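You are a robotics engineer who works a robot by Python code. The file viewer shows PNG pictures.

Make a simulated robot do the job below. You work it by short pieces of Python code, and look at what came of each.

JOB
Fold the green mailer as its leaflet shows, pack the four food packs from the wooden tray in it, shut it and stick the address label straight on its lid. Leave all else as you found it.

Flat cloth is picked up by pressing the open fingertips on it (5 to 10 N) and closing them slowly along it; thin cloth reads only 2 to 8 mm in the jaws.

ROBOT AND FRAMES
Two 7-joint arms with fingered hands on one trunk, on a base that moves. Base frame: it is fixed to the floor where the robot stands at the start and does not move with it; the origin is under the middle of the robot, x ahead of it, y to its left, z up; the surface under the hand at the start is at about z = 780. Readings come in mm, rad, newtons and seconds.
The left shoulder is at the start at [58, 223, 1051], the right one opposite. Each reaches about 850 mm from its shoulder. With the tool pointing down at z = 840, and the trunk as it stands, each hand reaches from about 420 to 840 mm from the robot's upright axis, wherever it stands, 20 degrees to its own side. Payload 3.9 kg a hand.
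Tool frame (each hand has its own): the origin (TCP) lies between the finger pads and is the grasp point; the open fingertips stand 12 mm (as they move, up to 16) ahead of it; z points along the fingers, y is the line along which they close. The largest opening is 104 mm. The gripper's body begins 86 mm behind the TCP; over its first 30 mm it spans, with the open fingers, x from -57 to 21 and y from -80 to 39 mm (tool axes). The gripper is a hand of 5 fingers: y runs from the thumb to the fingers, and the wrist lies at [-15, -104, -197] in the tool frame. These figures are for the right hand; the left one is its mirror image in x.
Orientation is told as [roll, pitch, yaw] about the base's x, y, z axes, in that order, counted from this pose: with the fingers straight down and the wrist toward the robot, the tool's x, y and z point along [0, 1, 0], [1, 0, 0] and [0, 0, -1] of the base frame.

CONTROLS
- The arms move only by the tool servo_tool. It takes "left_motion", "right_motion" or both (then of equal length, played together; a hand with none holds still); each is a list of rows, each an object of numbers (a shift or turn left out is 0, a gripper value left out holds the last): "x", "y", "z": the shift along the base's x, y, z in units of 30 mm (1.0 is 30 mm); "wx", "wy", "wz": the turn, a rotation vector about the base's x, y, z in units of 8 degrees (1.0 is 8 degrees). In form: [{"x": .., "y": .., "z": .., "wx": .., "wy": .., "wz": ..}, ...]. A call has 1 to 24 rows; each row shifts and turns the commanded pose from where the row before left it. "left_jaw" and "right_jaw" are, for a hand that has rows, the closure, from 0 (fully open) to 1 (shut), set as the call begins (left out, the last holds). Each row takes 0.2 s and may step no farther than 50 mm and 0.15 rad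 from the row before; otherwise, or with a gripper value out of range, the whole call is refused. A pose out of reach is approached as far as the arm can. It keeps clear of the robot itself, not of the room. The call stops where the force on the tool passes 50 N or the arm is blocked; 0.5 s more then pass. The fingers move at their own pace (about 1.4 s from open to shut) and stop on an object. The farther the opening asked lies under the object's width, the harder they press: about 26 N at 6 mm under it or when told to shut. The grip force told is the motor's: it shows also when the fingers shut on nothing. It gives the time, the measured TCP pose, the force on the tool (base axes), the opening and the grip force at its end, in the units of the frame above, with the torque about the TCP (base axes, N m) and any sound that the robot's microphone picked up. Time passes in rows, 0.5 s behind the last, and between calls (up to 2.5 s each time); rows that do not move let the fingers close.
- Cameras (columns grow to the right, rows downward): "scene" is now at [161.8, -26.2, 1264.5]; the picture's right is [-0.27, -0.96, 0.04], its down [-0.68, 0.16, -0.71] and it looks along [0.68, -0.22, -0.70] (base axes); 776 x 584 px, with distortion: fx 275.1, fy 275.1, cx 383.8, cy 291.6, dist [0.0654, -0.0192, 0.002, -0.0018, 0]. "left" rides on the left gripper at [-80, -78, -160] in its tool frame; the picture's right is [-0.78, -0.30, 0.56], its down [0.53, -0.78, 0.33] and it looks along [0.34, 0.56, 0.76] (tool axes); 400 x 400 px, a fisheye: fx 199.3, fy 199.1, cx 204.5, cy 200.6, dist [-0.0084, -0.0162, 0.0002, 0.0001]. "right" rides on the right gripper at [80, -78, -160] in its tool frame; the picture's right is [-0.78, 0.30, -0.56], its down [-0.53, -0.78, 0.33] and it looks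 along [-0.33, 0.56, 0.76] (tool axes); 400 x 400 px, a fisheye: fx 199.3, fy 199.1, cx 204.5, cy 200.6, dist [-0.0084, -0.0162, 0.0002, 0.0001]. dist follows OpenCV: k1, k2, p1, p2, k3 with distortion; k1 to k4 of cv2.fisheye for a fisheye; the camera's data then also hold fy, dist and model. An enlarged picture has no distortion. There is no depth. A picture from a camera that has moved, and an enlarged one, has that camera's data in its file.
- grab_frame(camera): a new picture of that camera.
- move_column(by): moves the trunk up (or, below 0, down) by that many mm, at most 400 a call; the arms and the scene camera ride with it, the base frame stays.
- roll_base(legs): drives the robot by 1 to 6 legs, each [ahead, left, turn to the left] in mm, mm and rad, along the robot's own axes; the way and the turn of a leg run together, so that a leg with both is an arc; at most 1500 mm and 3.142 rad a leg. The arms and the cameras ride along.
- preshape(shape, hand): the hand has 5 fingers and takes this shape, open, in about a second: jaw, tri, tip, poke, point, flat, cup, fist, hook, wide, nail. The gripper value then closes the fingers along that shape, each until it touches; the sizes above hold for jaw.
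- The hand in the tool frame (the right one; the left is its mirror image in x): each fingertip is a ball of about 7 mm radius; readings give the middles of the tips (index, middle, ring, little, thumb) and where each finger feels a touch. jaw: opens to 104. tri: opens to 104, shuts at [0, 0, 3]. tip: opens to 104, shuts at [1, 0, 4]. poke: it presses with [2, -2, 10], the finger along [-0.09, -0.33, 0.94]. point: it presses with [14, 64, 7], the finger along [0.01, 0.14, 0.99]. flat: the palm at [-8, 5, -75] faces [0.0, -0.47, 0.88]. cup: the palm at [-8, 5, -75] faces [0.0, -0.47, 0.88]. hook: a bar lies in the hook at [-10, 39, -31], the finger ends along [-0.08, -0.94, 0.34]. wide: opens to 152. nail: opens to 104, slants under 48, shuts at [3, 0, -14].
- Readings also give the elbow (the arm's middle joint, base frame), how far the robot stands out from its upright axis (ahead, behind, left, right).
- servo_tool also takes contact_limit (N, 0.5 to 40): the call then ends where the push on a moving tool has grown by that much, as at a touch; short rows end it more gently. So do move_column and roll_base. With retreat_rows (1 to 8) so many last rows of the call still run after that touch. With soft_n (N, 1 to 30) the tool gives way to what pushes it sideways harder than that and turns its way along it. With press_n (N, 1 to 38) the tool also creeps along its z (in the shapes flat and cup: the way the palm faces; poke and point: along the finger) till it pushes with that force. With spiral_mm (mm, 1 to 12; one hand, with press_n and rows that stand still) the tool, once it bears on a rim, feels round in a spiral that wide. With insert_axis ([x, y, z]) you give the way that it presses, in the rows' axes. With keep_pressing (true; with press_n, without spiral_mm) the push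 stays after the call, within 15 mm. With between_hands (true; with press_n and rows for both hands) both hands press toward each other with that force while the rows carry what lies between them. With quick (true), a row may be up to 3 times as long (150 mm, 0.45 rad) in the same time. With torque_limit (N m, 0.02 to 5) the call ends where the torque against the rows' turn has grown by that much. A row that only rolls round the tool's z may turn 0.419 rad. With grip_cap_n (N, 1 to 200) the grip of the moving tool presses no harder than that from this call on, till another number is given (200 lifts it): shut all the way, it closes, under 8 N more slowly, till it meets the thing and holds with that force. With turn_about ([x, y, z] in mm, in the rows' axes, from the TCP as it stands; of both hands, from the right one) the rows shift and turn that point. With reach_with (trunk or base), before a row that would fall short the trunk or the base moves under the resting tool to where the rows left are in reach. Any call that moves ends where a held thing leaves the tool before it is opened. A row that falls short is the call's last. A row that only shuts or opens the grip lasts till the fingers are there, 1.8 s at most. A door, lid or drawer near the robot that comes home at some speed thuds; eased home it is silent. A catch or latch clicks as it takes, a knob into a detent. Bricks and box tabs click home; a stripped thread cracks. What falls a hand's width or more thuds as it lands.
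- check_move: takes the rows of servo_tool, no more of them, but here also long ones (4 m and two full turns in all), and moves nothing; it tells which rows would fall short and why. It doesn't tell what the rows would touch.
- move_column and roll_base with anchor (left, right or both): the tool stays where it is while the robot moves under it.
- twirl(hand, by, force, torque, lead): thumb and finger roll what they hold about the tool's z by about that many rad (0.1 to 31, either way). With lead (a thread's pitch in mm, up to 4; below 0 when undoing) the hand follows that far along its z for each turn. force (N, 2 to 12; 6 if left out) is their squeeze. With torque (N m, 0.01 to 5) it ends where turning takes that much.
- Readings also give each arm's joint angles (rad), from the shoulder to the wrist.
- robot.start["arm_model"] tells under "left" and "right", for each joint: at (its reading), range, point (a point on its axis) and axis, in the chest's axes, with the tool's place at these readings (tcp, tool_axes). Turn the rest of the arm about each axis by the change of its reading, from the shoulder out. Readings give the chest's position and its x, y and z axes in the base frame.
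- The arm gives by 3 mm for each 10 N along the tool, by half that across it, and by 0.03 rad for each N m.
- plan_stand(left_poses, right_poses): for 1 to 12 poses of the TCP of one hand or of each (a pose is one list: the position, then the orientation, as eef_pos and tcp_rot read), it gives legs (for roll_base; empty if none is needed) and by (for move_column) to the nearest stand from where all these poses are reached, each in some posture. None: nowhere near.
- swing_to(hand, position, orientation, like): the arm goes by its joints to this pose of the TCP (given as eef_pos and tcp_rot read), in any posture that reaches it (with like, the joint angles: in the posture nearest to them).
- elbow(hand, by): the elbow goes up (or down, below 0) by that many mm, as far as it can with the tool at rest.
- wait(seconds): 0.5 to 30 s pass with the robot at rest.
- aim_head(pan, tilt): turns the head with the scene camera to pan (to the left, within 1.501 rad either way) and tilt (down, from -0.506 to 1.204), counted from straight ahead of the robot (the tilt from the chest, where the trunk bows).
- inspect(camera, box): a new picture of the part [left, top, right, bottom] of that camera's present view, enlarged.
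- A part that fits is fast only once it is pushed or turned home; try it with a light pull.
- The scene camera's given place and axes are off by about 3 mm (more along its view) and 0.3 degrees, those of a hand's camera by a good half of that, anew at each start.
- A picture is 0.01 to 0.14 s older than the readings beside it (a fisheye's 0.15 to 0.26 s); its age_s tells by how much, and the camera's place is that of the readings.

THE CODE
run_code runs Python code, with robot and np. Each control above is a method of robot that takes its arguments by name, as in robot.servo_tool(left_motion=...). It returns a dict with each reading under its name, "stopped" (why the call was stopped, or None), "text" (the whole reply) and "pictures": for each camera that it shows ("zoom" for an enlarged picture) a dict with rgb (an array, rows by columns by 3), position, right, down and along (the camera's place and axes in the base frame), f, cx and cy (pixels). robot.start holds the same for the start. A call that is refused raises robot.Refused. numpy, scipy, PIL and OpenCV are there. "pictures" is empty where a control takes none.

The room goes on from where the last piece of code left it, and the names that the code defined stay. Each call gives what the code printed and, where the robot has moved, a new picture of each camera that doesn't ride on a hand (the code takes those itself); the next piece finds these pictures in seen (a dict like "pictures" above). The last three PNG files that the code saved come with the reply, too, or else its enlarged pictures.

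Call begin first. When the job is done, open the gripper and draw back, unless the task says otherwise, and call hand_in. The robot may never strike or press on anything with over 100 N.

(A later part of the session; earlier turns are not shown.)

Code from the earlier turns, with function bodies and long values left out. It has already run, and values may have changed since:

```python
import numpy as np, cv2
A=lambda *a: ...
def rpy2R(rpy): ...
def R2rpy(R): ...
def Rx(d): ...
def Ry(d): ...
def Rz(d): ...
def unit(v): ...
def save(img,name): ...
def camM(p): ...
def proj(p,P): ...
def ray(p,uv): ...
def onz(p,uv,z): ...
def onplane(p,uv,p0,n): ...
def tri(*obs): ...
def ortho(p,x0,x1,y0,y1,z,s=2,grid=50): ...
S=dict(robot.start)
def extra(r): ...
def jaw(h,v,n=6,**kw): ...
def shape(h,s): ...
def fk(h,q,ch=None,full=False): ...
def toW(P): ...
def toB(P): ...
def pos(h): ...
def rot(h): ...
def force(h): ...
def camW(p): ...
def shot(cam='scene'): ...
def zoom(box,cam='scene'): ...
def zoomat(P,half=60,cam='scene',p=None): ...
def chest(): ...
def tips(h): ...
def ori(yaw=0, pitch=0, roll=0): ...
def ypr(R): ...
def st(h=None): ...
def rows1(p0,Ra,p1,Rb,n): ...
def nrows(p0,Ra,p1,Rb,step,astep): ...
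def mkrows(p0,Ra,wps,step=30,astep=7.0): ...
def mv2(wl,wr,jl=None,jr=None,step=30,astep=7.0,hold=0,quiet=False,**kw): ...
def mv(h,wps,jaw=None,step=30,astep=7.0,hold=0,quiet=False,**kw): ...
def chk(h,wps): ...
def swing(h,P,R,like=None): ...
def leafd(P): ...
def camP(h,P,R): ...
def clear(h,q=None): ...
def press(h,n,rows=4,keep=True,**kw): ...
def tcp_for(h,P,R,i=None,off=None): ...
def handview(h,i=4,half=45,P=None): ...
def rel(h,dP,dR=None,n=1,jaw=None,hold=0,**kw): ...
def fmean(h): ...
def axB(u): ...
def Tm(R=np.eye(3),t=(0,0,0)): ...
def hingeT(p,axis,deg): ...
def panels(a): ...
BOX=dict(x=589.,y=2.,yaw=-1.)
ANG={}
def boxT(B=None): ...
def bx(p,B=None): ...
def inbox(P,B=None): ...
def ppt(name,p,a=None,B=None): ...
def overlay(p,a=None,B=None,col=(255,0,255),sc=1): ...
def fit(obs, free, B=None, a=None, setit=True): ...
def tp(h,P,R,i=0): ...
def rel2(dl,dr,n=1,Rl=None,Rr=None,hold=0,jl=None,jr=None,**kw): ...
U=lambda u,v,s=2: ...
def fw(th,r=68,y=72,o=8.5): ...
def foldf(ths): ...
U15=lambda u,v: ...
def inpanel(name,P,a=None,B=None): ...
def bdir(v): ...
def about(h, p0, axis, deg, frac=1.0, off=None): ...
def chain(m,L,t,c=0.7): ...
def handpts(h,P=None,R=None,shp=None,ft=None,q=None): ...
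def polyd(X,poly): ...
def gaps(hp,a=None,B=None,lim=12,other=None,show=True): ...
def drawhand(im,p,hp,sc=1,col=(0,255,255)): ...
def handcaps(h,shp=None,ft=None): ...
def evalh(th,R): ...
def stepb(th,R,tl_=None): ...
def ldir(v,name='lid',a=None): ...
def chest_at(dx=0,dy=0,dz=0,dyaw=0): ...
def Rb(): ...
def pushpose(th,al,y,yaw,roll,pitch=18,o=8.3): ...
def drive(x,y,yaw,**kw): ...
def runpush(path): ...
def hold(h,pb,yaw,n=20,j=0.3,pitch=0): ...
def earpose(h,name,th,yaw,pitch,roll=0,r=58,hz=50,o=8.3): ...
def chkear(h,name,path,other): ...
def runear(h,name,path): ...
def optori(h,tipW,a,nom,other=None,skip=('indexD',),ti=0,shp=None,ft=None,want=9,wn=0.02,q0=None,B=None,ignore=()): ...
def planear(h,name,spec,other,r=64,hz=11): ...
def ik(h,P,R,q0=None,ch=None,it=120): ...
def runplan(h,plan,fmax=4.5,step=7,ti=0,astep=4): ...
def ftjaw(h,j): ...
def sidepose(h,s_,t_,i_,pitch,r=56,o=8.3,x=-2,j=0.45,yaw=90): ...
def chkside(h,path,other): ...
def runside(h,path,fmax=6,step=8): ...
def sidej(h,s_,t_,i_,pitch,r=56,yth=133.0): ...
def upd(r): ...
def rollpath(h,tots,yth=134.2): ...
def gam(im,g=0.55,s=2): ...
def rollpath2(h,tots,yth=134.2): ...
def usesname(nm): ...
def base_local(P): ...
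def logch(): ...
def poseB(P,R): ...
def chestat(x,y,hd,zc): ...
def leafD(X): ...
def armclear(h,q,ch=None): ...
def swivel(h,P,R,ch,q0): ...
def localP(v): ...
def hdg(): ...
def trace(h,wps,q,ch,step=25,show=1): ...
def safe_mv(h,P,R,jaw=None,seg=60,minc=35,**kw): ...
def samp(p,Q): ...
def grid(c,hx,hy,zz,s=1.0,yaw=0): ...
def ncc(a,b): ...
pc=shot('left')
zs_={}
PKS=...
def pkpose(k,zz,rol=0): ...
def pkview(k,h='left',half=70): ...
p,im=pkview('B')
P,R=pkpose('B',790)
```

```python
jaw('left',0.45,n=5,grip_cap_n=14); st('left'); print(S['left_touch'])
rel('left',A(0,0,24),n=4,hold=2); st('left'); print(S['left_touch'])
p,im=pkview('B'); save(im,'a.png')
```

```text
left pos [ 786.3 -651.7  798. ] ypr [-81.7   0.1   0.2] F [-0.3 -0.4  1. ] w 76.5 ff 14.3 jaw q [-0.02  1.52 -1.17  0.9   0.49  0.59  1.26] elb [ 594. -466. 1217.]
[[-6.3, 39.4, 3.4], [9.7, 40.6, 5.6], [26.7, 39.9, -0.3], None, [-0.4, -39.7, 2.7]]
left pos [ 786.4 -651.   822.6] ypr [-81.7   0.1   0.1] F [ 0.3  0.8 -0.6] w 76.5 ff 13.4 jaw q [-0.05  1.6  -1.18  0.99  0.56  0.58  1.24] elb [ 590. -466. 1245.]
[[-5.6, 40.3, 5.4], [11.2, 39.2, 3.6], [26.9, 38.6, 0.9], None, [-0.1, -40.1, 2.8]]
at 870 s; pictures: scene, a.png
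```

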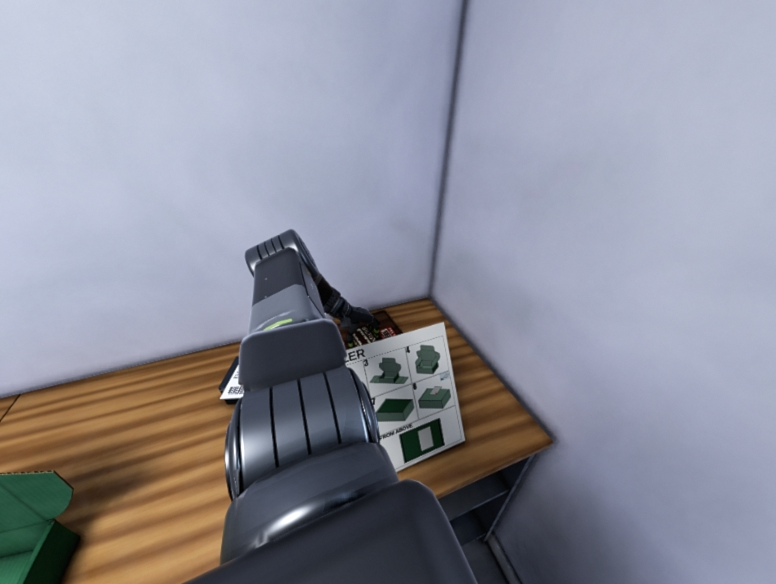

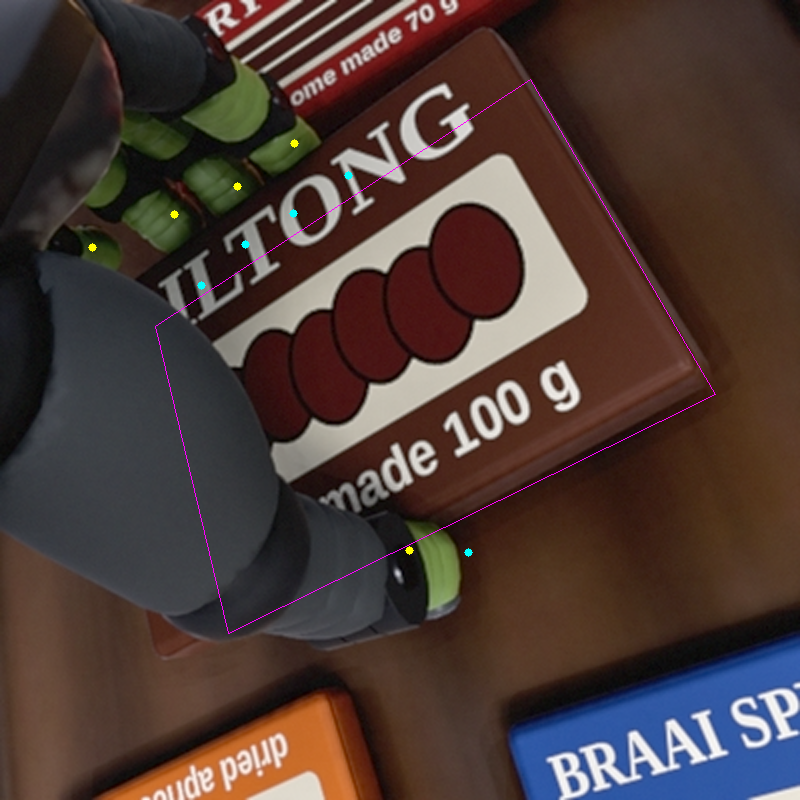

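```python
def to_carry():
    safe_mv('left',A(pos('left')[0],pos('left')[1],950),rot('left'),seg=70)
    ok=safe_mv('left',localP([90,690,1125]),Rz(hdg())@ori(2,0,0),seg=90); return ok
for k,pb,j in(('B',(4,32,13),0.15),('D',(4,-52,13),0.36),('M',(4,32,26),0.35),('S',(4,-52,26),0.38)):
    print(k,gaps(handpts('left',bx(pb),Rb()@ori(-90,0),'jaw',ftjaw('left',j)),lim=20))
if to_carry():
    print(S['left_touch'])
    drive(-280,-450,-90); drive(-280,230,-90); st('left'); print(S['left_touch'])
    upd(robot.aim_head(pan=1.2,tilt=0.75))
    p=shot('left'); z=zoomat(bx([0,0,40]),80,'left',p); save(overlay(z,sc=2.5),'a.png')
```

```text
B middleD-floor:0.8, indexD-floor:1.3, thumbD-floor:2.0, middleD-table:3.5, indexD-table:4.0, thumbD-table:4.7, ringD-floor:4.8, ringD-table:7.5, middleM-floor:16.1
D middleD-floor:0.8, indexD-floor:1.3, thumbD-floor:2.0, middleP-iR:3.4, middleD-table:3.5, indexD-table:4.0, middleM-iR:4.2, thumbD-table:4.7, ringD-floor:4.8
M middleD-floor:13.8, indexD-floor:14.3, thumbD-floor:15.0, middleD-table:16.5, indexD-table:17.0, thumbD-table:17.7, ringD-floor:17.8
S middleP-iR:3.4, middleM-iR:4.2, middleP-ebR:7.4, ringP-iR:8.1, middleM-ebR:8.2, middleD-iR:8.5, ringM-iR:8.9, middleP-tR:9.3, ringD-iR:9.7
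clear 133 134 left pos [ 787.4 -653.4  949.1] ypr [-82.1  -0.   -0.3] F [ 0.8  0.2 -1.3] w 76.5 ff 14.2 jaw q [-0.06  1.94 -1.24  1.22  0.64  0.68  1.31] elb [ 576. -472. 1353.]
clear 224 179 left pos [ 731.5 -536.6 1125. ] ypr [-87.7   0.1   0.1] F [ 0.3 -0.6 -1. ] w 74.7 ff 14.1 jaw q [ 0.15  2.45 -1.61  1.53  0.64  1.02  1.2 ] elb [ 491. -424. 1491.]
[[-6.3, 40.3, 3.4], [11.3, 39.8, 3.9], [27.5, 38.8, 0.5], None, [0.0, -40.3, 2.0]]
base None [-279.8 -451.4    0. ] -89.8
base None [-280.4  227.9    0. ] -89.9
left pos [ 409.3  138.8 1124.9] ypr [-88.3   0.1   0.1] F [ 0.3 -0.3 -0.9] w 76.7 ff 13.9 jaw q [ 0.14  2.45 -1.61  1.53  0.64  1.02  1.2 ] elb [ 169.  254. 1491.]
[[-6.4, 39.7, 3.8], [10.9, 39.5, 3.6], [27.0, 40.6, 0.1], None, [0.0, -40.2, 2.9]]
at 884 s; pictures: scene, a.png
```

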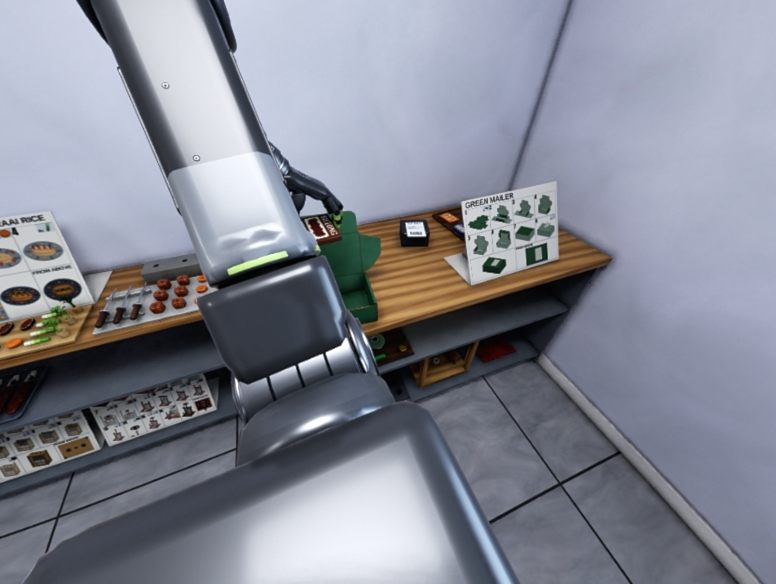

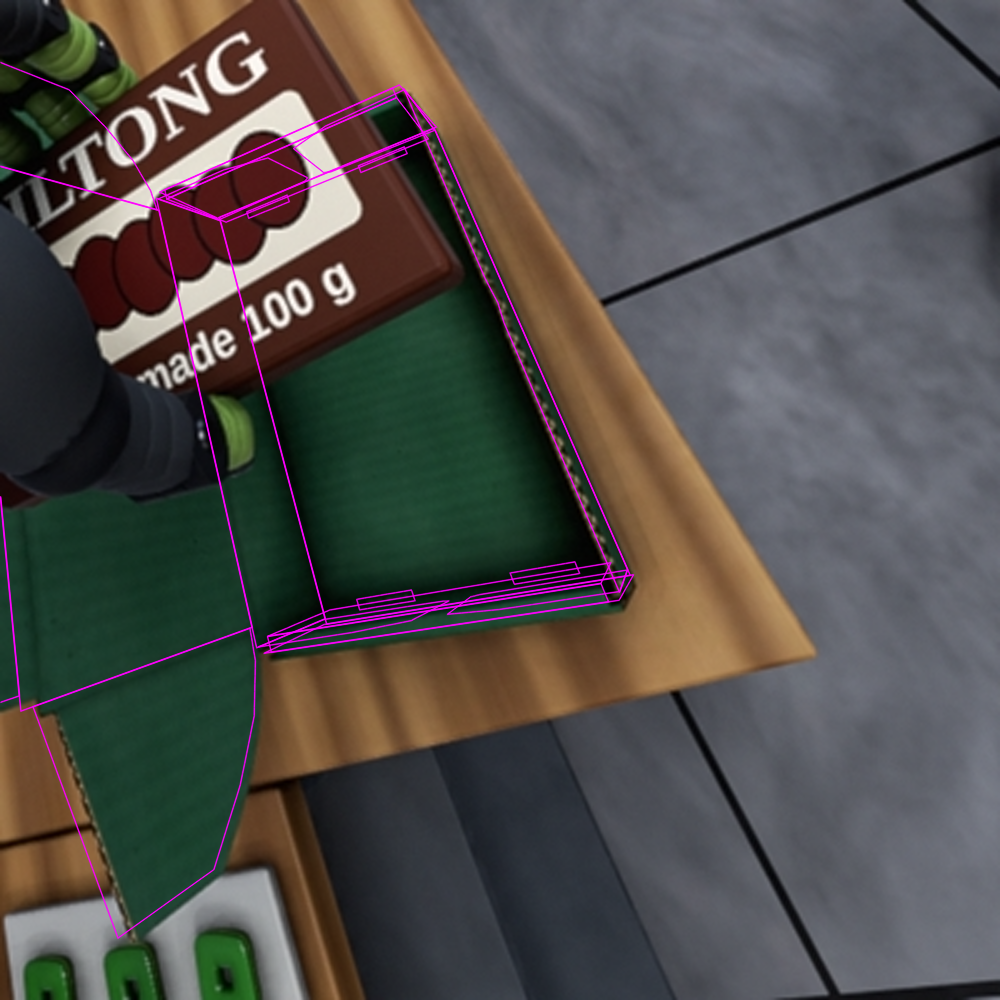

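```python
BOX.update(y=130); ANG['lid']=0
Rp=Rb()@ori(-90,0); Pp=bx([0,43,13])-Rp@A(3,0,0)
print(gaps(handpts('left',Pp,Rp,'jaw',ftjaw('left',0.17)),lim=20))
safe_mv('left',A(Pp[0]-25,Pp[1],1000),Rp,seg=70); safe_mv('left',A(Pp[0],Pp[1],890),Rp,seg=70)
p=shot('left'); z=zoomat(bx([0,43,40]),95,'left',p); save(overlay(z,sc=2.5),'a.png')
```

```text
middleD-floor:0.8, indexD-floor:1.3, thumbD-floor:2.0, middleD-table:3.5, indexD-table:4.0, thumbD-table:4.7, ringD-floor:4.8, ringD-table:7.5, thumbP-iL:11.3
clear 546 216 left pos [433.6 174.5 999.5] ypr [-96.2   0.1  -0.1] F [ 0.4 -0.2 -1. ] w 76.7 ff 13.9 jaw q [ 0.32  2.12 -1.8   1.32  0.6   1.02  0.96] elb [ 231.  273. 1398.]
clear 535 105 left pos [460.8 175.8 887.3] ypr [-96.7   0.1  -0.2] F [ 0.1  0.3 -1.1] w 76.7 ff 13.8 jaw q [ 0.46  1.78 -2.06  1.    0.77  1.06  0.87] elb [ 267.  251. 1293.]
at 889 s; pictures: scene, a.png
```

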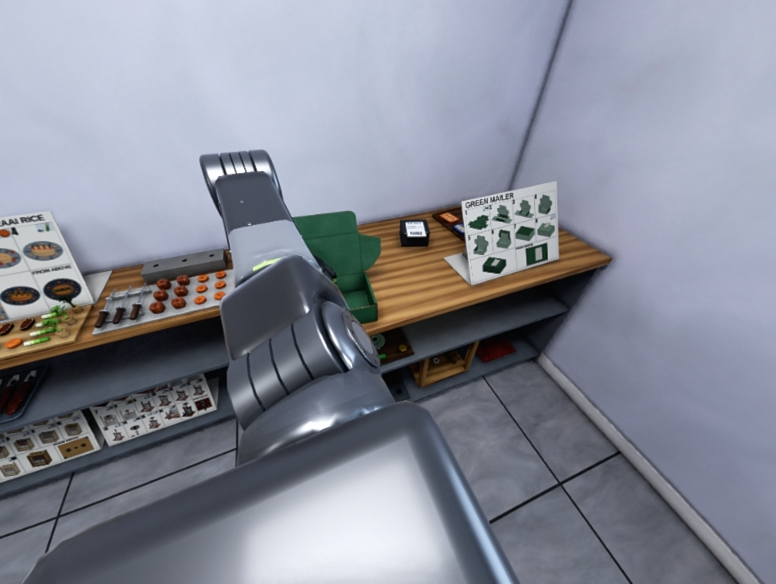

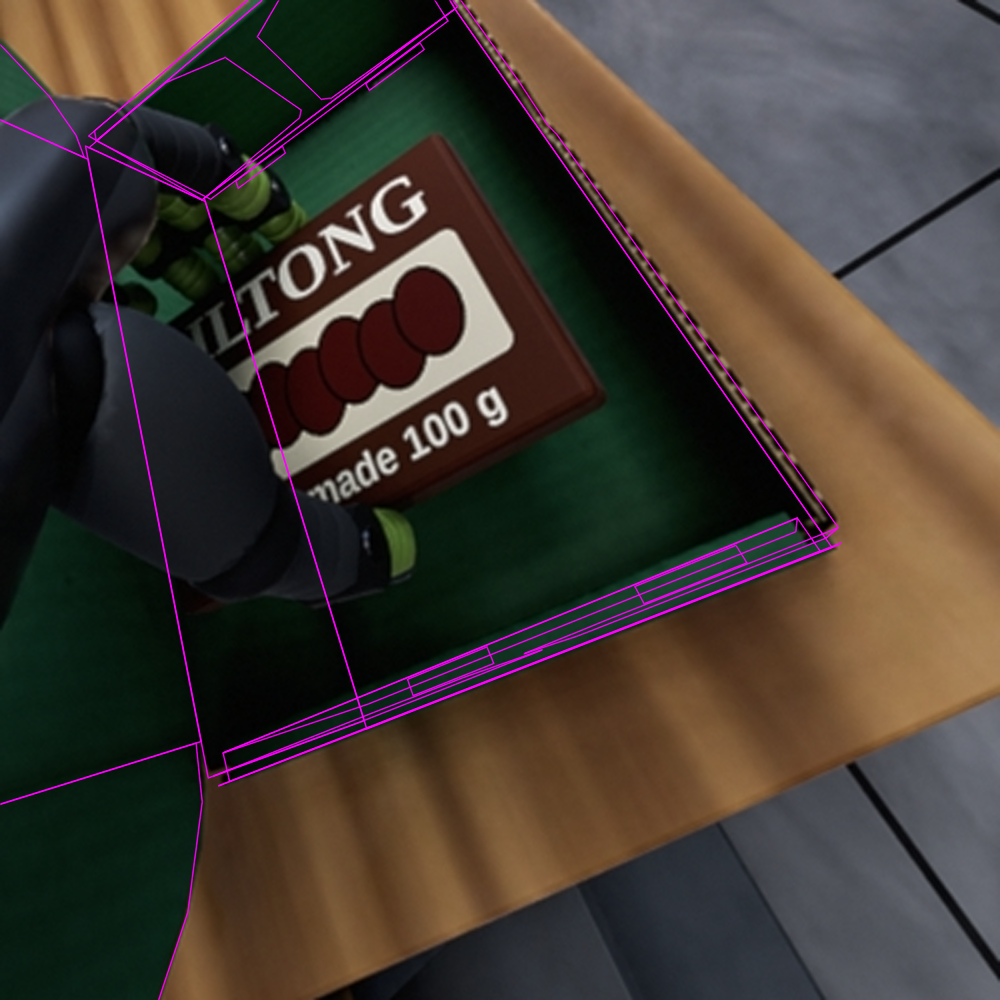

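```python
def place(pb,w,yaw=-90,rol=0):
    Rp=Rb()@ori(yaw,0,rol); Pp=bx(pb)-Rp@A(3,0,0)
    mv('left',[(Pp+A(0,0,14),Rp)],step=8,contact_limit=3,quiet=True)
    if pos('left')[2]>Pp[2]+18: st('left'); print('early stop'); return False
    mv('left',[(Pp-A(0,0,8),Rp)],step=2.5,contact_limit=2.0); 
    jaw('left',1-(w+9)/104,n=4); st('left'); print(S['left_touch'])
    mv('left',[(A(pos('left')[0],pos('left')[1],900),Rp)],step=10,contact_limit=4)
    return True
place([4,43,13],77)
p=shot('left'); z=zoomat(bx([0,23,20]),95,'left',p); save(gam(z['rgb'],0.6,2.5),'a.png')
```

```text
> stopped in row 8 (left hand): the force on the tool changed by as much as was asked; the commanded pose now lies on the row's line, as far along as the tool got
STOPPED: stopped in row 8 (left hand): the force on the tool changed by as much as was asked; the commanded pose now lies on the row's line, as far along as the tool got
left pos [461.4 172.1 794.9] ypr [-96.5   0.1   0.2] F [ 0.3  0.6 -1. ] w 76.7 ff 13.8 jaw q [ 0.21  1.45 -2.12  0.72  1.14  1.15  0.79] elb [ 268.  217. 1193.]
left pos [461.4 172.  795. ] ypr [-96.4   0.1   0.2] F [ 0.1 -0.6  0.8] w 85.3 ff 0.0 jaw q [ 0.21  1.45 -2.12  0.72  1.14  1.15  0.79] elb [ 268.  217. 1193.]
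None
left pos [460.5 171.3 899.6] ypr [-96.3   0.1  -0.3] F [-0.5  0.4  0.1] w 85.3 ff 0.0 jaw q [ 0.28  1.8  -1.92  1.03  0.81  1.08  0.86] elb [ 265.  241. 1303.]
at 902 s; pictures: scene, a.png
```

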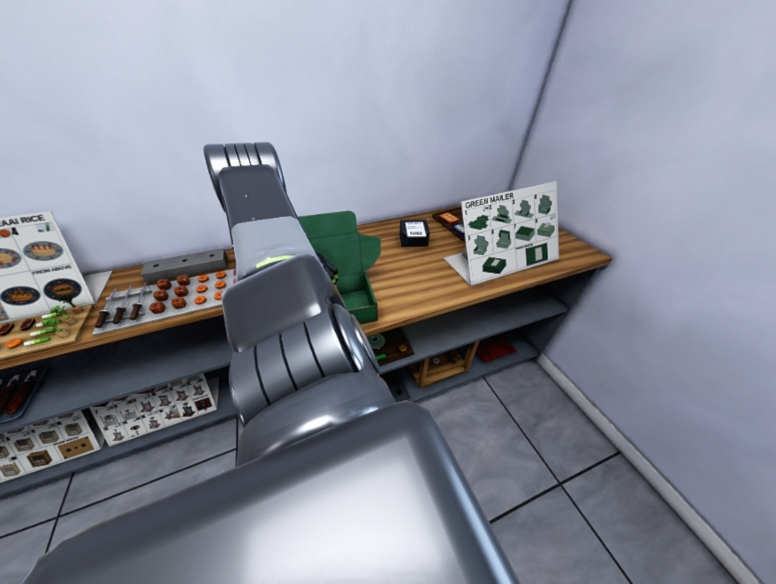

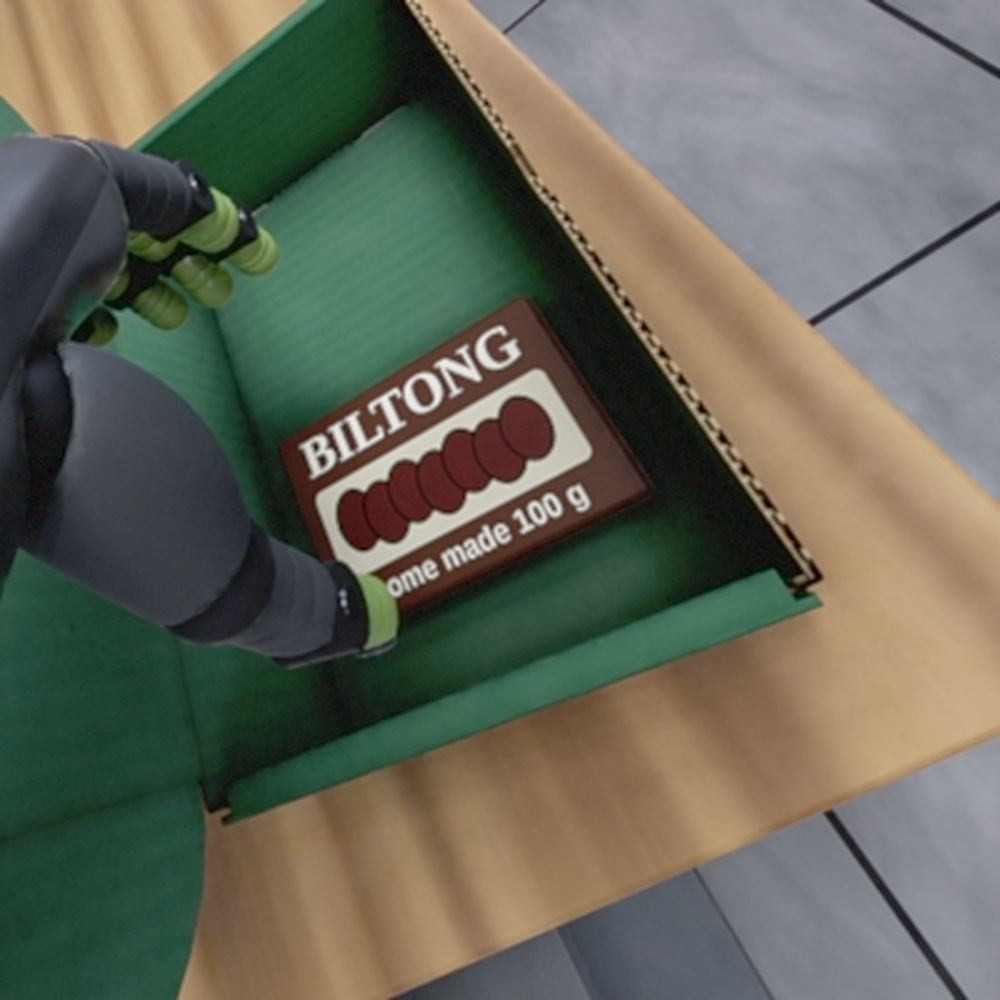

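```python
def from_box(y0):
    safe_mv('left',A(pos('left')[0]-30,pos('left')[1],1000),rot('left'),seg=70)
    assert safe_mv('left',localP([90,690,1125]),Rz(hdg())@ori(2,0,0),seg=90)
    drive(-280,y0,-90); drive(42,y0,-90)
def hover(k,rol=0,m=11):
    P,R=pkpose(k,828,rol); j=1-(PKS[k]['W']+m)/104
    assert safe_mv('left',P+A(0,0,130),R,jaw=j,seg=80); assert safe_mv('left',P,R)
    p,im=pkview(k); save(im,'a.png'); return p
from_box(-540); p=hover('D')
```

```text
clear 542 216 left pos [ 430.2  170.8 1000. ] ypr [-96.4   0.1  -0.3] F [0.1 0.4 1.1] w 85.3 ff 0.0 jaw q [ 0.21  2.12 -1.77  1.34  0.7   1.04  0.91] elb [ 234.  255. 1402.]
clear 544 341 left pos [ 410.   137.5 1126.2] ypr [-88.1  -0.3   0.2] F [ 0.1 -0.5 -0.3] w 85.3 ff 0.1 jaw q [ 0.07  2.45 -1.62  1.53  0.72  1.04  1.16] elb [ 165.  237. 1491.]
base None [-281.  -533.9    0. ] -90.3
base None [  42.7 -537.2    0. ] -90.1
clear 123 145 left pos [ 772.9 -746.9  956.7] ypr [-85.9  -0.    0.3] F [-0.2 -0.4 -0.4] w 65.9 ff 0.0 jaw q [-0.11  1.99 -1.22  1.28  0.7   0.7   1.23] elb [ 574. -571. 1365.]
clear 112 46 left pos [ 771.5 -747.3  828.8] ypr [-86.4  -0.    0. ] F [ 0.1  0.2 -0.1] w 65.9 ff 0.1 jaw q [-0.14  1.62 -1.09  1.02  0.54  0.62  1.2 ] elb [ 594. -560. 1252.]
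at 919 s; pictures: scene, a.png
```

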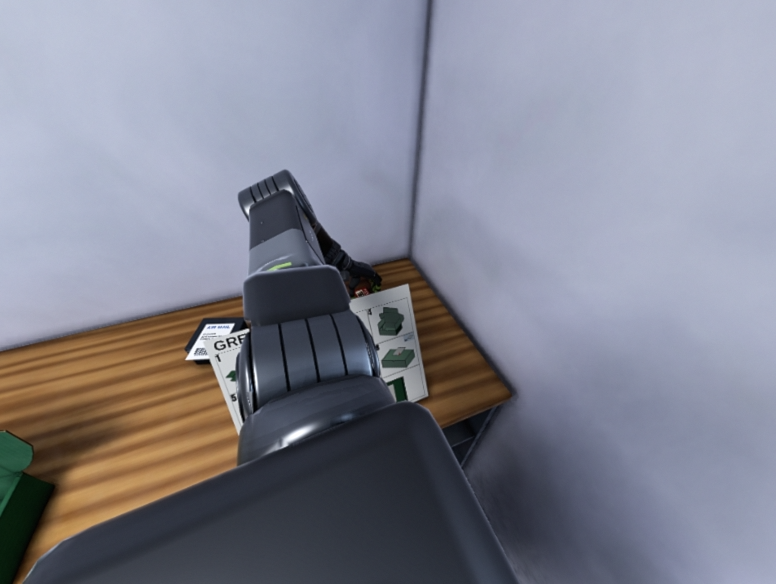

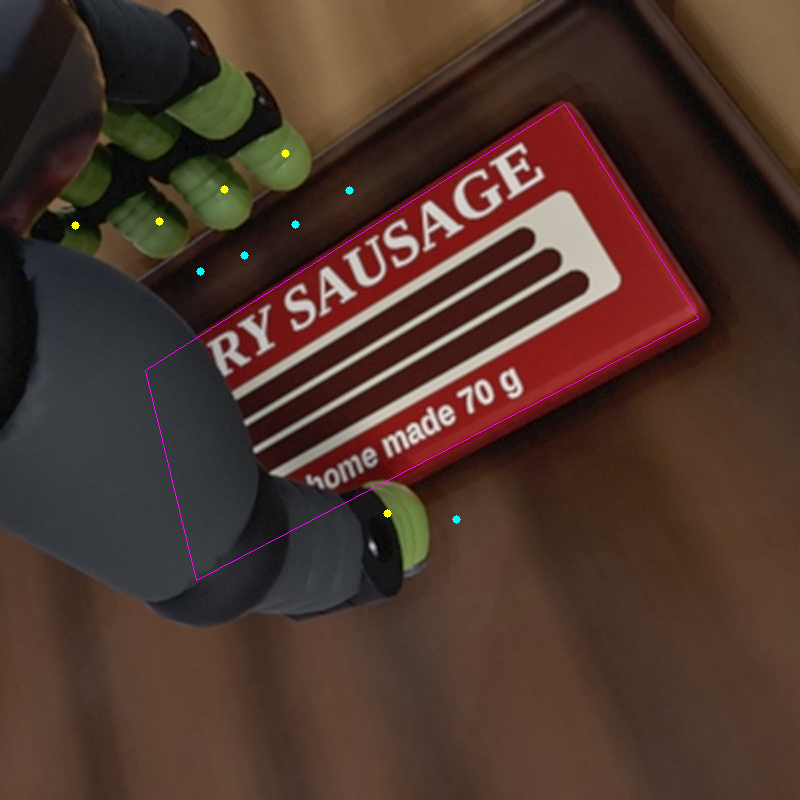

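```python
def grab(k,d=(0,0,0),rol=0,zmax=800.5):
    P,R=pkpose(k,790,rol); P=P+np.array(d,float)
    mv('left',[(P+A(0,0,30),R)],quiet=True)
    r=mv('left',[(P,R)],step=3,contact_limit=2.5); print(S['left_touch'],tips('left')[:,2].round(1))
    if pos('left')[2]>zmax: print('too high'); return False
    jaw('left',1-(PKS[k]['W']-18)/104,n=5,grip_cap_n=14); st('left'); print(S['left_touch'])
    rel('left',A(0,0,24),n=4,hold=2); st('left'); print(S['left_touch'])
    p,im=pkview(k); save(im,'a.png'); return True
grab('D',(0,2.5,0))
```

```text
> stopped in row 10 (left hand): the force on the tool changed by as much as was asked; the commanded pose now lies on the row's line, as far along as the tool got
STOPPED: stopped in row 10 (left hand): the force on the tool changed by as much as was asked; the commanded pose now lies on the row's line, as far along as the tool got
left pos [ 772.2 -744.5  797.5] ypr [-85.9   0.1   0.2] F [-0.7  0.9  2.1] w 66.0 ff 0.1 jaw q [-0.12  1.53 -1.07  0.94  0.49  0.61  1.2 ] elb [ 591. -557. 1219.]
[None, [8.2, 39.3, 12.5], None, None, None] [792.8 794.  798.  810.8 794.1]
left pos [ 772.2 -744.2  797.5] ypr [-85.9   0.1   0.2] F [-0.7 -1.   2. ] w 49.0 ff 13.7 jaw q [-0.12  1.53 -1.07  0.94  0.49  0.61  1.21] elb [ 591. -557. 1219.]
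[[-5.6, 27.5, 4.6], [11.1, 28.5, 5.3], [26.5, 27.6, 0.3], None, [-1.3, -29.0, 2.7]]
left pos [ 771.9 -744.3  821.5] ypr [-85.9  -0.    0.2] F [-0.  -0.5 -0.7] w 48.5 ff 14.2 jaw q [-0.15  1.61 -1.09  1.02  0.57  0.61  1.18] elb [ 594. -559. 1249.]
[[-5.7, 28.3, 4.5], [11.4, 26.3, 4.6], [27.4, 26.8, 0.1], None, [0.3, -28.4, 2.8]]
at 927 s; pictures: scene, a.png
```

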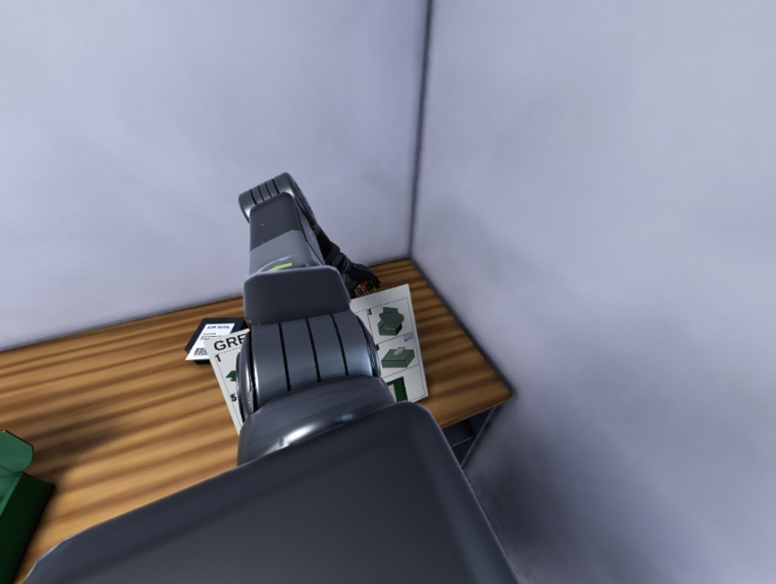

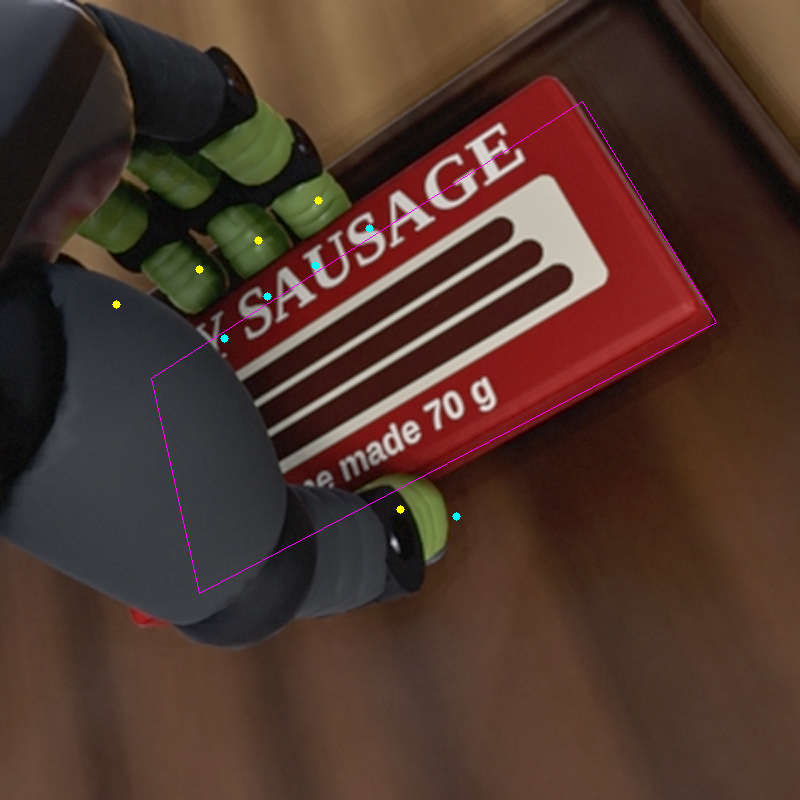

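```python
def to_box(pb,y0=230,yaw=-90,rol=0):
    assert to_carry(); print(S['left_touch'])
    o=toW(list(S['robot x, y, heading'][:2])+[0])
    drive(-280,o[1],-90); drive(-275,y0,-90); print(S['left_touch'])
    Rp=Rb()@ori(yaw,0,rol); Pp=bx(pb)-Rp@A(3,0,0)
    assert safe_mv('left',A(Pp[0]-25,Pp[1],1000),Rp,seg=70); assert safe_mv('left',A(Pp[0],Pp[1],890),Rp,seg=70)
    p=shot('left'); z=zoomat(bx([0,pb[1],40]),95,'left',p); z=dict(z); z['rgb']=gam(z['rgb'],0.7,1); save(overlay(z,sc=2.5),'a.png')
to_box([4,-47,13],y0=150)
```

```text
clear 118 147 left pos [ 770.2 -745.1  950.8] ypr [-85.9  -0.    0.3] F [ 0.1  0.8 -1.5] w 49.0 ff 14.1 jaw q [-0.13  1.98 -1.23  1.28  0.74  0.7   1.19] elb [ 574. -576. 1366.]
clear 220 182 left pos [ 731.1 -628.4 1125.1] ypr [-88.1   0.1   0.3] F [ 0.1 -0.2 -1.2] w 48.6 ff 13.8 jaw q [ 0.06  2.45 -1.64  1.54  0.74  1.06  1.13] elb [ 490. -535. 1493.]
[[-5.3, 28.2, 3.4], [10.9, 26.4, 3.6], [26.6, 27.6, 0.3], None, [-0.2, -28.4, 3.4]]
base None [-281.6 -540.7    0. ] -90.2
base None [-276.3  148.9    0. ] -90.1
[[-5.8, 27.7, 4.2], [10.8, 27.4, 4.6], [26.8, 27.1, 0.1], None, [0.0, -27.1, 3.5]]
clear 457 219 left pos [ 426.7   82.4 1001. ] ypr [-96.6  -0.3  -0.1] F [ 0.8  0.2 -1.4] w 49.0 ff 14.6 jaw q [ 0.2   2.14 -1.74  1.39  0.69  1.01  0.91] elb [ 233.  171. 1410.]
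clear 447 108 left pos [450.8  83.7 889.5] ypr [-96.   -0.    0.1] F [-0.6  0.8 -1.1] w 49.0 ff 14.2 jaw q [ 0.3   1.82 -1.91  1.12  0.81  1.01  0.82] elb [ 270.  161. 1311.]
at 943 s; pictures: scene, a.png
```

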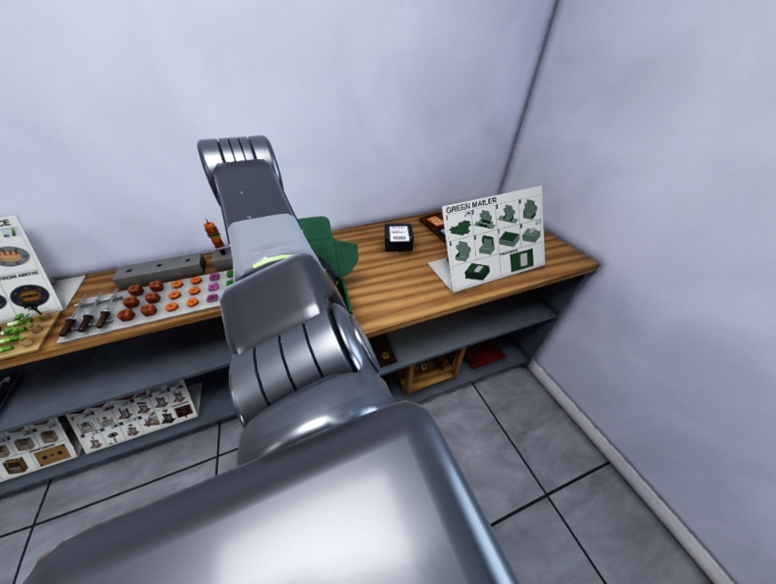

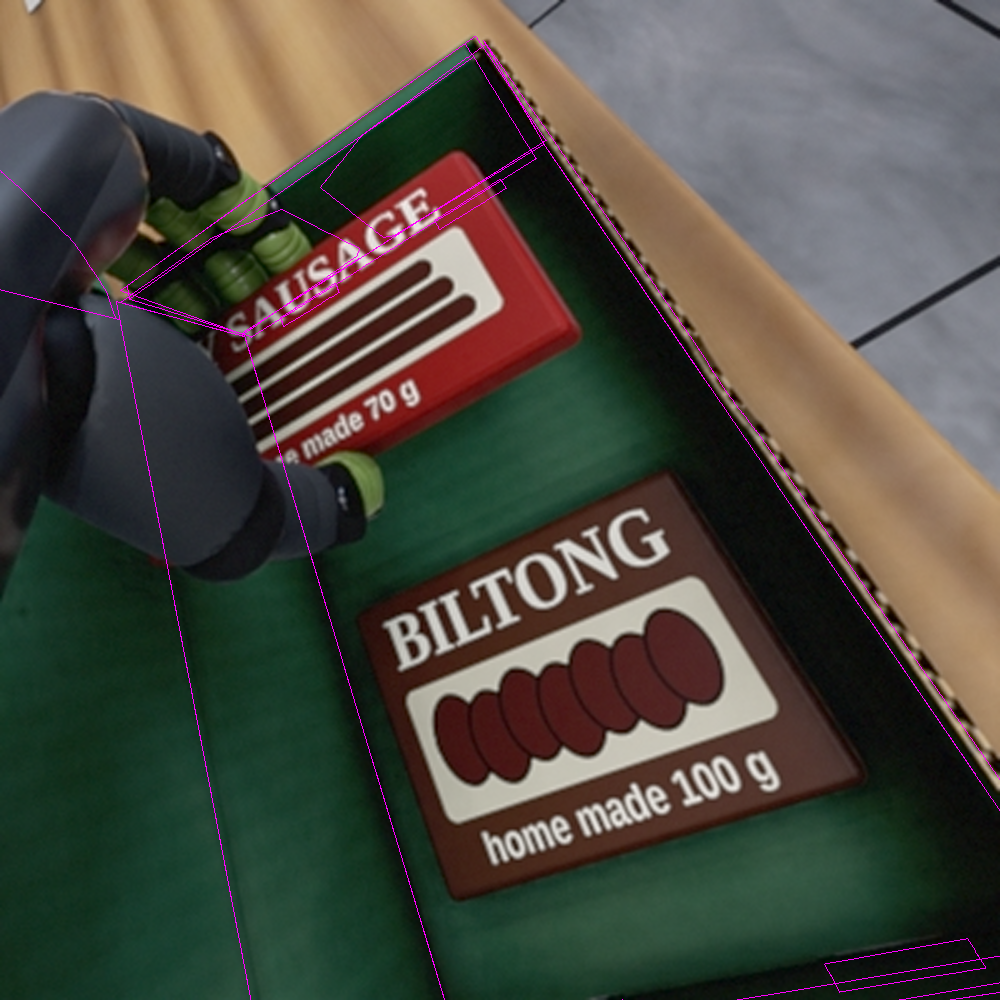

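```python
ok=place([2,-47,13],52)
p=shot('left'); z=zoomat(bx([0,-10,20]),95,'left',p); save(gam(z['rgb'],0.6,2),'b.png')
if ok:
    from_box(-420); p=hover('M',rol=12)
```

```text
> stopped in row 8 (left hand): the force on the tool changed by as much as was asked; the commanded pose now lies on the row's line, as far along as the tool got
STOPPED: stopped in row 8 (left hand): the force on the tool changed by as much as was asked; the commanded pose now lies on the row's line, as far along as the tool got
left pos [450.1  83.9 795.9] ypr [-96.2  -0.1  -0.1] F [-0.4  0.4 -0.4] w 49.0 ff 14.5 jaw q [ 0.25  1.52 -2.05  0.86  1.06  1.07  0.74] elb [ 273.  139. 1215.]
left pos [450.2  84.1 796. ] ypr [-96.2  -0.1  -0.1] F [ 0.   0.5 -0.1] w 61.1 ff 0.0 jaw q [ 0.25  1.52 -2.05  0.86  1.06  1.07  0.74] elb [ 276.  139. 1214.]
None
left pos [450.   83.2 898.9] ypr [-96.2  -0.1  -0.1] F [-0.5 -0.1  0. ] w 60.9 ff 0.1 jaw q [ 0.27  1.84 -1.87  1.14  0.8   1.01  0.82] elb [ 268.  163. 1319.]
clear 461 217 left pos [420.3  84.6 999.7] ypr [-96.2  -0.1   0.1] F [-0.9  0.2 -0.5] w 60.9 ff 0.0 jaw q [ 0.2   2.15 -1.75  1.42  0.72  1.    0.88] elb [ 232.  175. 1412.]
clear 472 340 left pos [ 414.1   59.8 1125.5] ypr [-87.9  -0.   -0.2] F [ 0.1  0.8 -0.4] w 60.9 ff 0.0 jaw q [ 0.08  2.45 -1.64  1.53  0.72  1.06  1.15] elb [ 171.  154. 1489.]
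base None [-275.9 -417.     0. ] -89.5
base None [  40.8 -417.9    0. ] -89.8
clear 159 111 left pos [ 852.9 -554.5  957.4] ypr [-81.   -0.2  12. ] F [0.8 0.5 0.4] w 67.8 ff 0.1 jaw q [ 0.07  1.92 -1.48  1.11  0.78  0.66  1.07] elb [ 574. -424. 1345.]
clear 111 41 left pos [ 849.7 -553.1  826.7] ypr [-81.4   0.1  12.3] F [ 0.1  0.  -0.1] w 67.8 ff 0.1 jaw q [ 0.11  1.57 -1.54  0.84  0.88  0.64  0.92] elb [ 592. -430. 1231.]
at 972 s; pictures: scene, b.png, a.png
```

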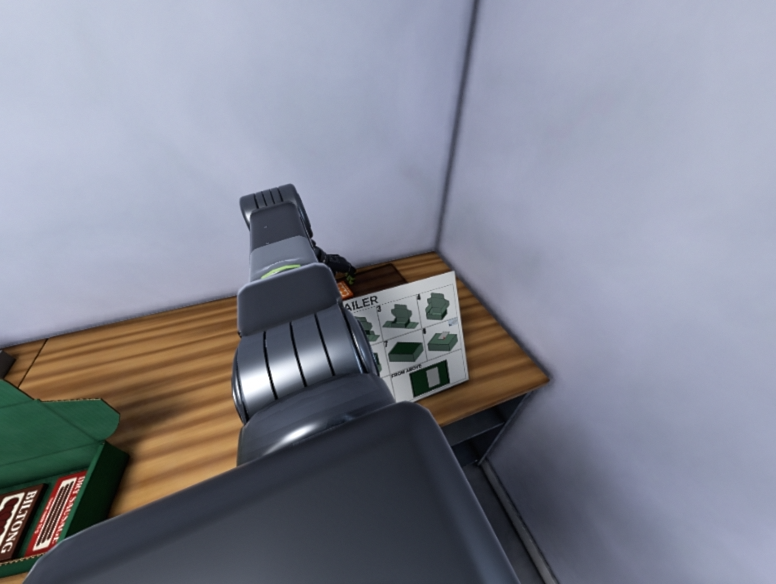

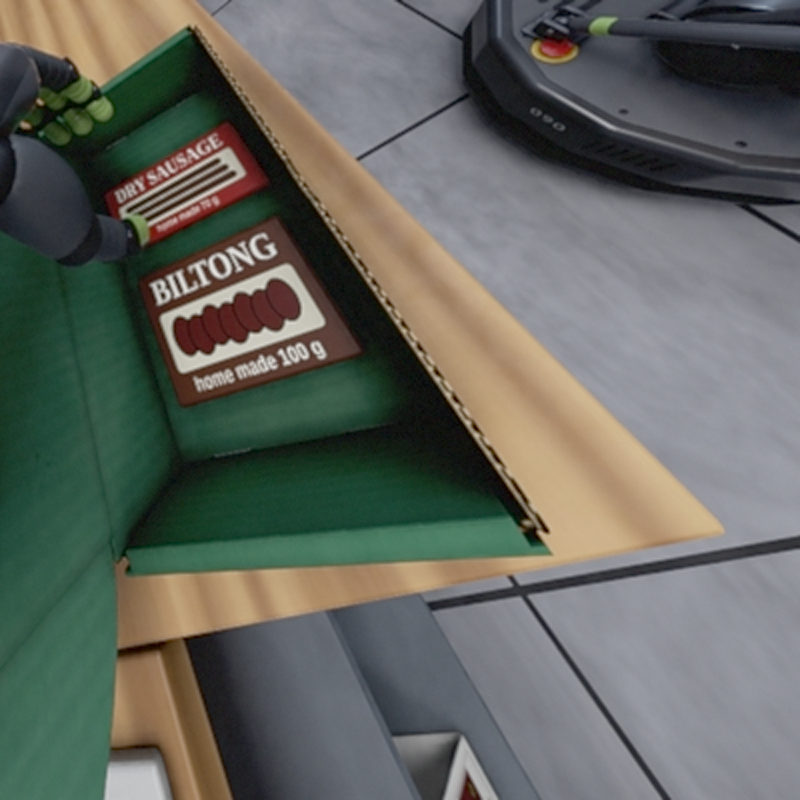

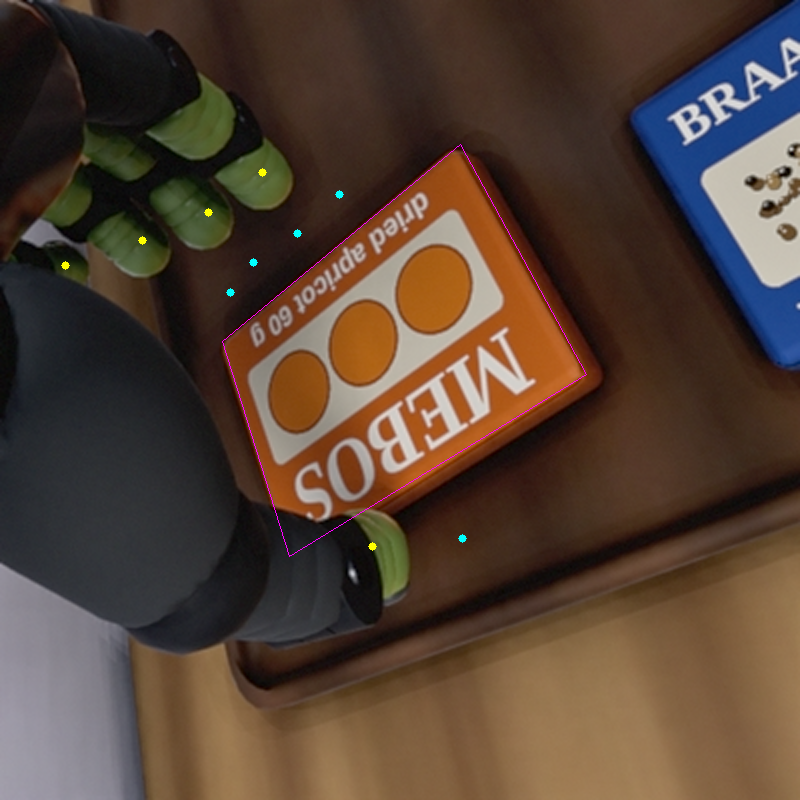

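```python
grab('M',(0,0.5,0),rol=6.5)
```

```text
> stopped in row 10 (left hand): the force on the tool changed by as much as was asked; the commanded pose now lies on the row's line, as far along as the tool got
STOPPED: stopped in row 10 (left hand): the force on the tool changed by as much as was asked; the commanded pose now lies on the row's line, as far along as the tool got
left pos [ 850.7 -555.1  798.3] ypr [-81.1  -0.1   6.3] F [-0.4 -0.6  0.3] w 67.8 ff 0.1 jaw q [ 0.1   1.38 -1.55  0.49  0.7   0.83  1.2 ] elb [ 577. -433. 1169.]
[[-10.0, 43.2, 10.7], None, None, None, None] [793.8 795.4 800.4 814.3 794.9]
left pos [ 850.8 -555.1  798.5] ypr [-80.9  -0.2   6.4] F [0.9 0.6 1.5] w 51.3 ff 14.4 jaw q [ 0.11  1.38 -1.55  0.49  0.7   0.82  1.2 ] elb [ 577. -433. 1169.]
[[-7.3, 31.1, 5.4], [11.2, 29.4, 4.1], [27.7, 28.0, 4.3], None, [-0.5, -28.9, 2.6]]
left pos [ 850.7 -555.1  823.2] ypr [-81.   -0.3   6.4] F [ 0.5 -0.3 -1.6] w 51.2 ff 14.3 jaw q [ 0.1   1.49 -1.53  0.64  0.71  0.79  1.17] elb [ 585. -433. 1208.]
[[-7.0, 29.9, 3.4], [10.2, 29.4, 4.9], [26.6, 29.2, 5.2], None, [-0.2, -28.3, 3.6]]
at 979 s; pictures: scene, a.png
```

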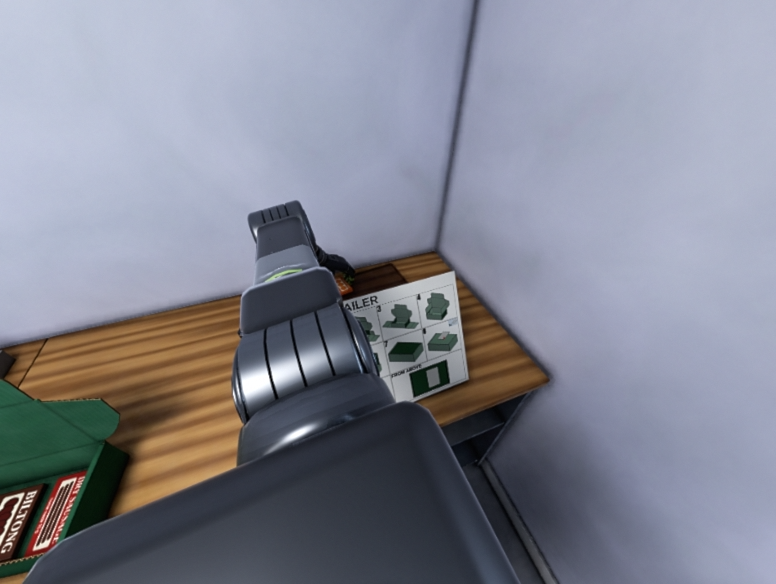

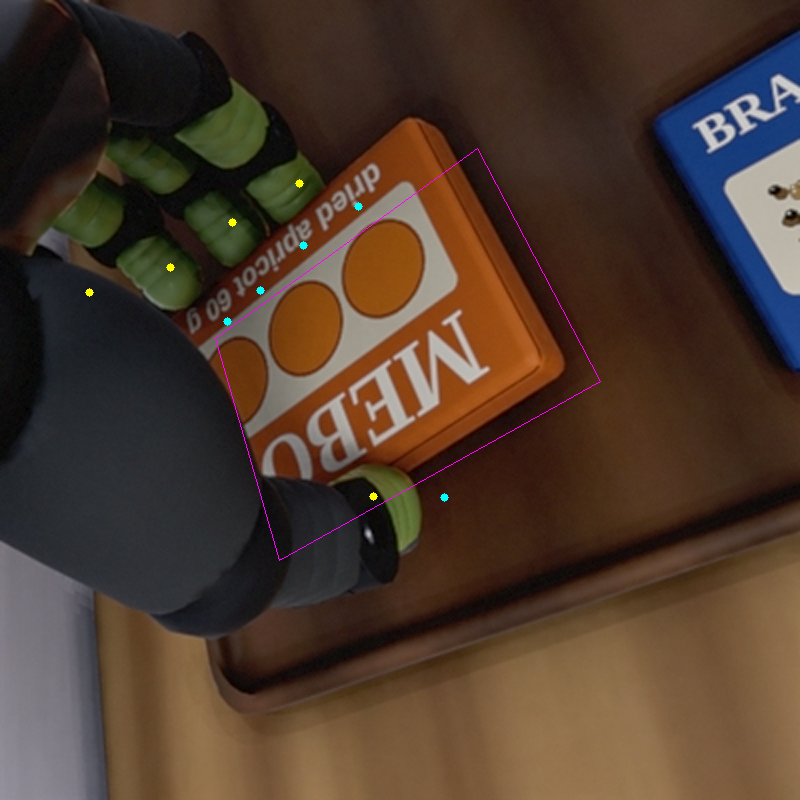

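```python
to_box([4,42,26],y0=230,rol=6.5)
ok=place([4,42,26],54,rol=6.5)
p=shot('left'); z=zoomat(bx([0,10,20]),95,'left',p); save(gam(z['rgb'],0.6,2),'b.png')
```

```text
clear 174 94 left pos [ 852.3 -556.1  952.3] ypr [-81.   -0.3   6.4] F [-0.5 -0.3 -1.4] w 51.1 ff 14.1 jaw q [ 0.08  1.85 -1.48  0.97  0.66  0.79  1.23] elb [ 580. -420. 1324.]
clear 222 182 left pos [ 730.7 -505.7 1125.1] ypr [-87.6   0.4  -0.1] F [-0.1 -0.  -1.4] w 51.1 ff 14.1 jaw q [ 0.15  2.44 -1.61  1.52  0.64  1.02  1.2 ] elb [ 487. -389. 1489.]
[[-6.5, 29.6, 4.2], [11.0, 28.8, 3.9], [28.9, 28.8, 7.4], None, [1.2, -28.5, 3.1]]
base None [-282.9 -420.7    0. ] -89.9
base None [-280.4  232.4    0. ] -89.3
[[-6.6, 29.1, 4.3], [10.2, 28.8, 4.0], [28.3, 27.9, 7.9], None, [1.3, -29.1, 3.0]]
clear 546 217 left pos [ 437.2  172.1 1001.2] ypr [-96.   -0.1   6.5] F [-0.6 -0.2 -0.9] w 50.8 ff 13.9 jaw q [ 0.35  2.18 -1.75  1.44  0.62  0.86  0.87] elb [ 226.  291. 1413.]
clear 537 109 left pos [462.9 172.5 891.8] ypr [-96.5   0.1   6.5] F [ 0.5 -0.7 -0.5] w 50.8 ff 13.2 jaw q [ 0.49  1.87 -1.97  1.18  0.74  0.87  0.75] elb [ 261.  276. 1317.]
   > stopped in row 6 (left hand): the force on the tool changed by as much as was asked; the commanded pose now lies on the row's line, as far along as the tool got
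STOPPED: stopped in row 6 (left hand): the force on the tool changed by as much as was asked; the commanded pose now lies on the row's line, as far along as the tool got
left pos [461.8 170.6 813.4] ypr [-96.    0.2   6.5] F [1.2 0.6 1.4] w 50.9 ff 14.4 jaw q [ 0.51  1.61 -2.19  0.99  1.04  0.95  0.61] elb [ 274.  239. 1247.]
left pos [461.4 170.9 813.3] ypr [-96.    0.1   6.4] F [-0.   0.6  0.5] w 63.4 ff 0.0 jaw q [ 0.51  1.61 -2.19  0.99  1.04  0.95  0.61] elb [ 274.  239. 1247.]
None
left pos [462.3 172.7 900.1] ypr [-96.5  -0.4   6.7] F [-1.3 -0.   0.4] w 63.4 ff 0.1 jaw q [ 0.46  1.89 -1.93  1.2   0.73  0.86  0.76] elb [ 260.  272. 1326.]
at 1007 s; pictures: scene, a.png, b.png
```

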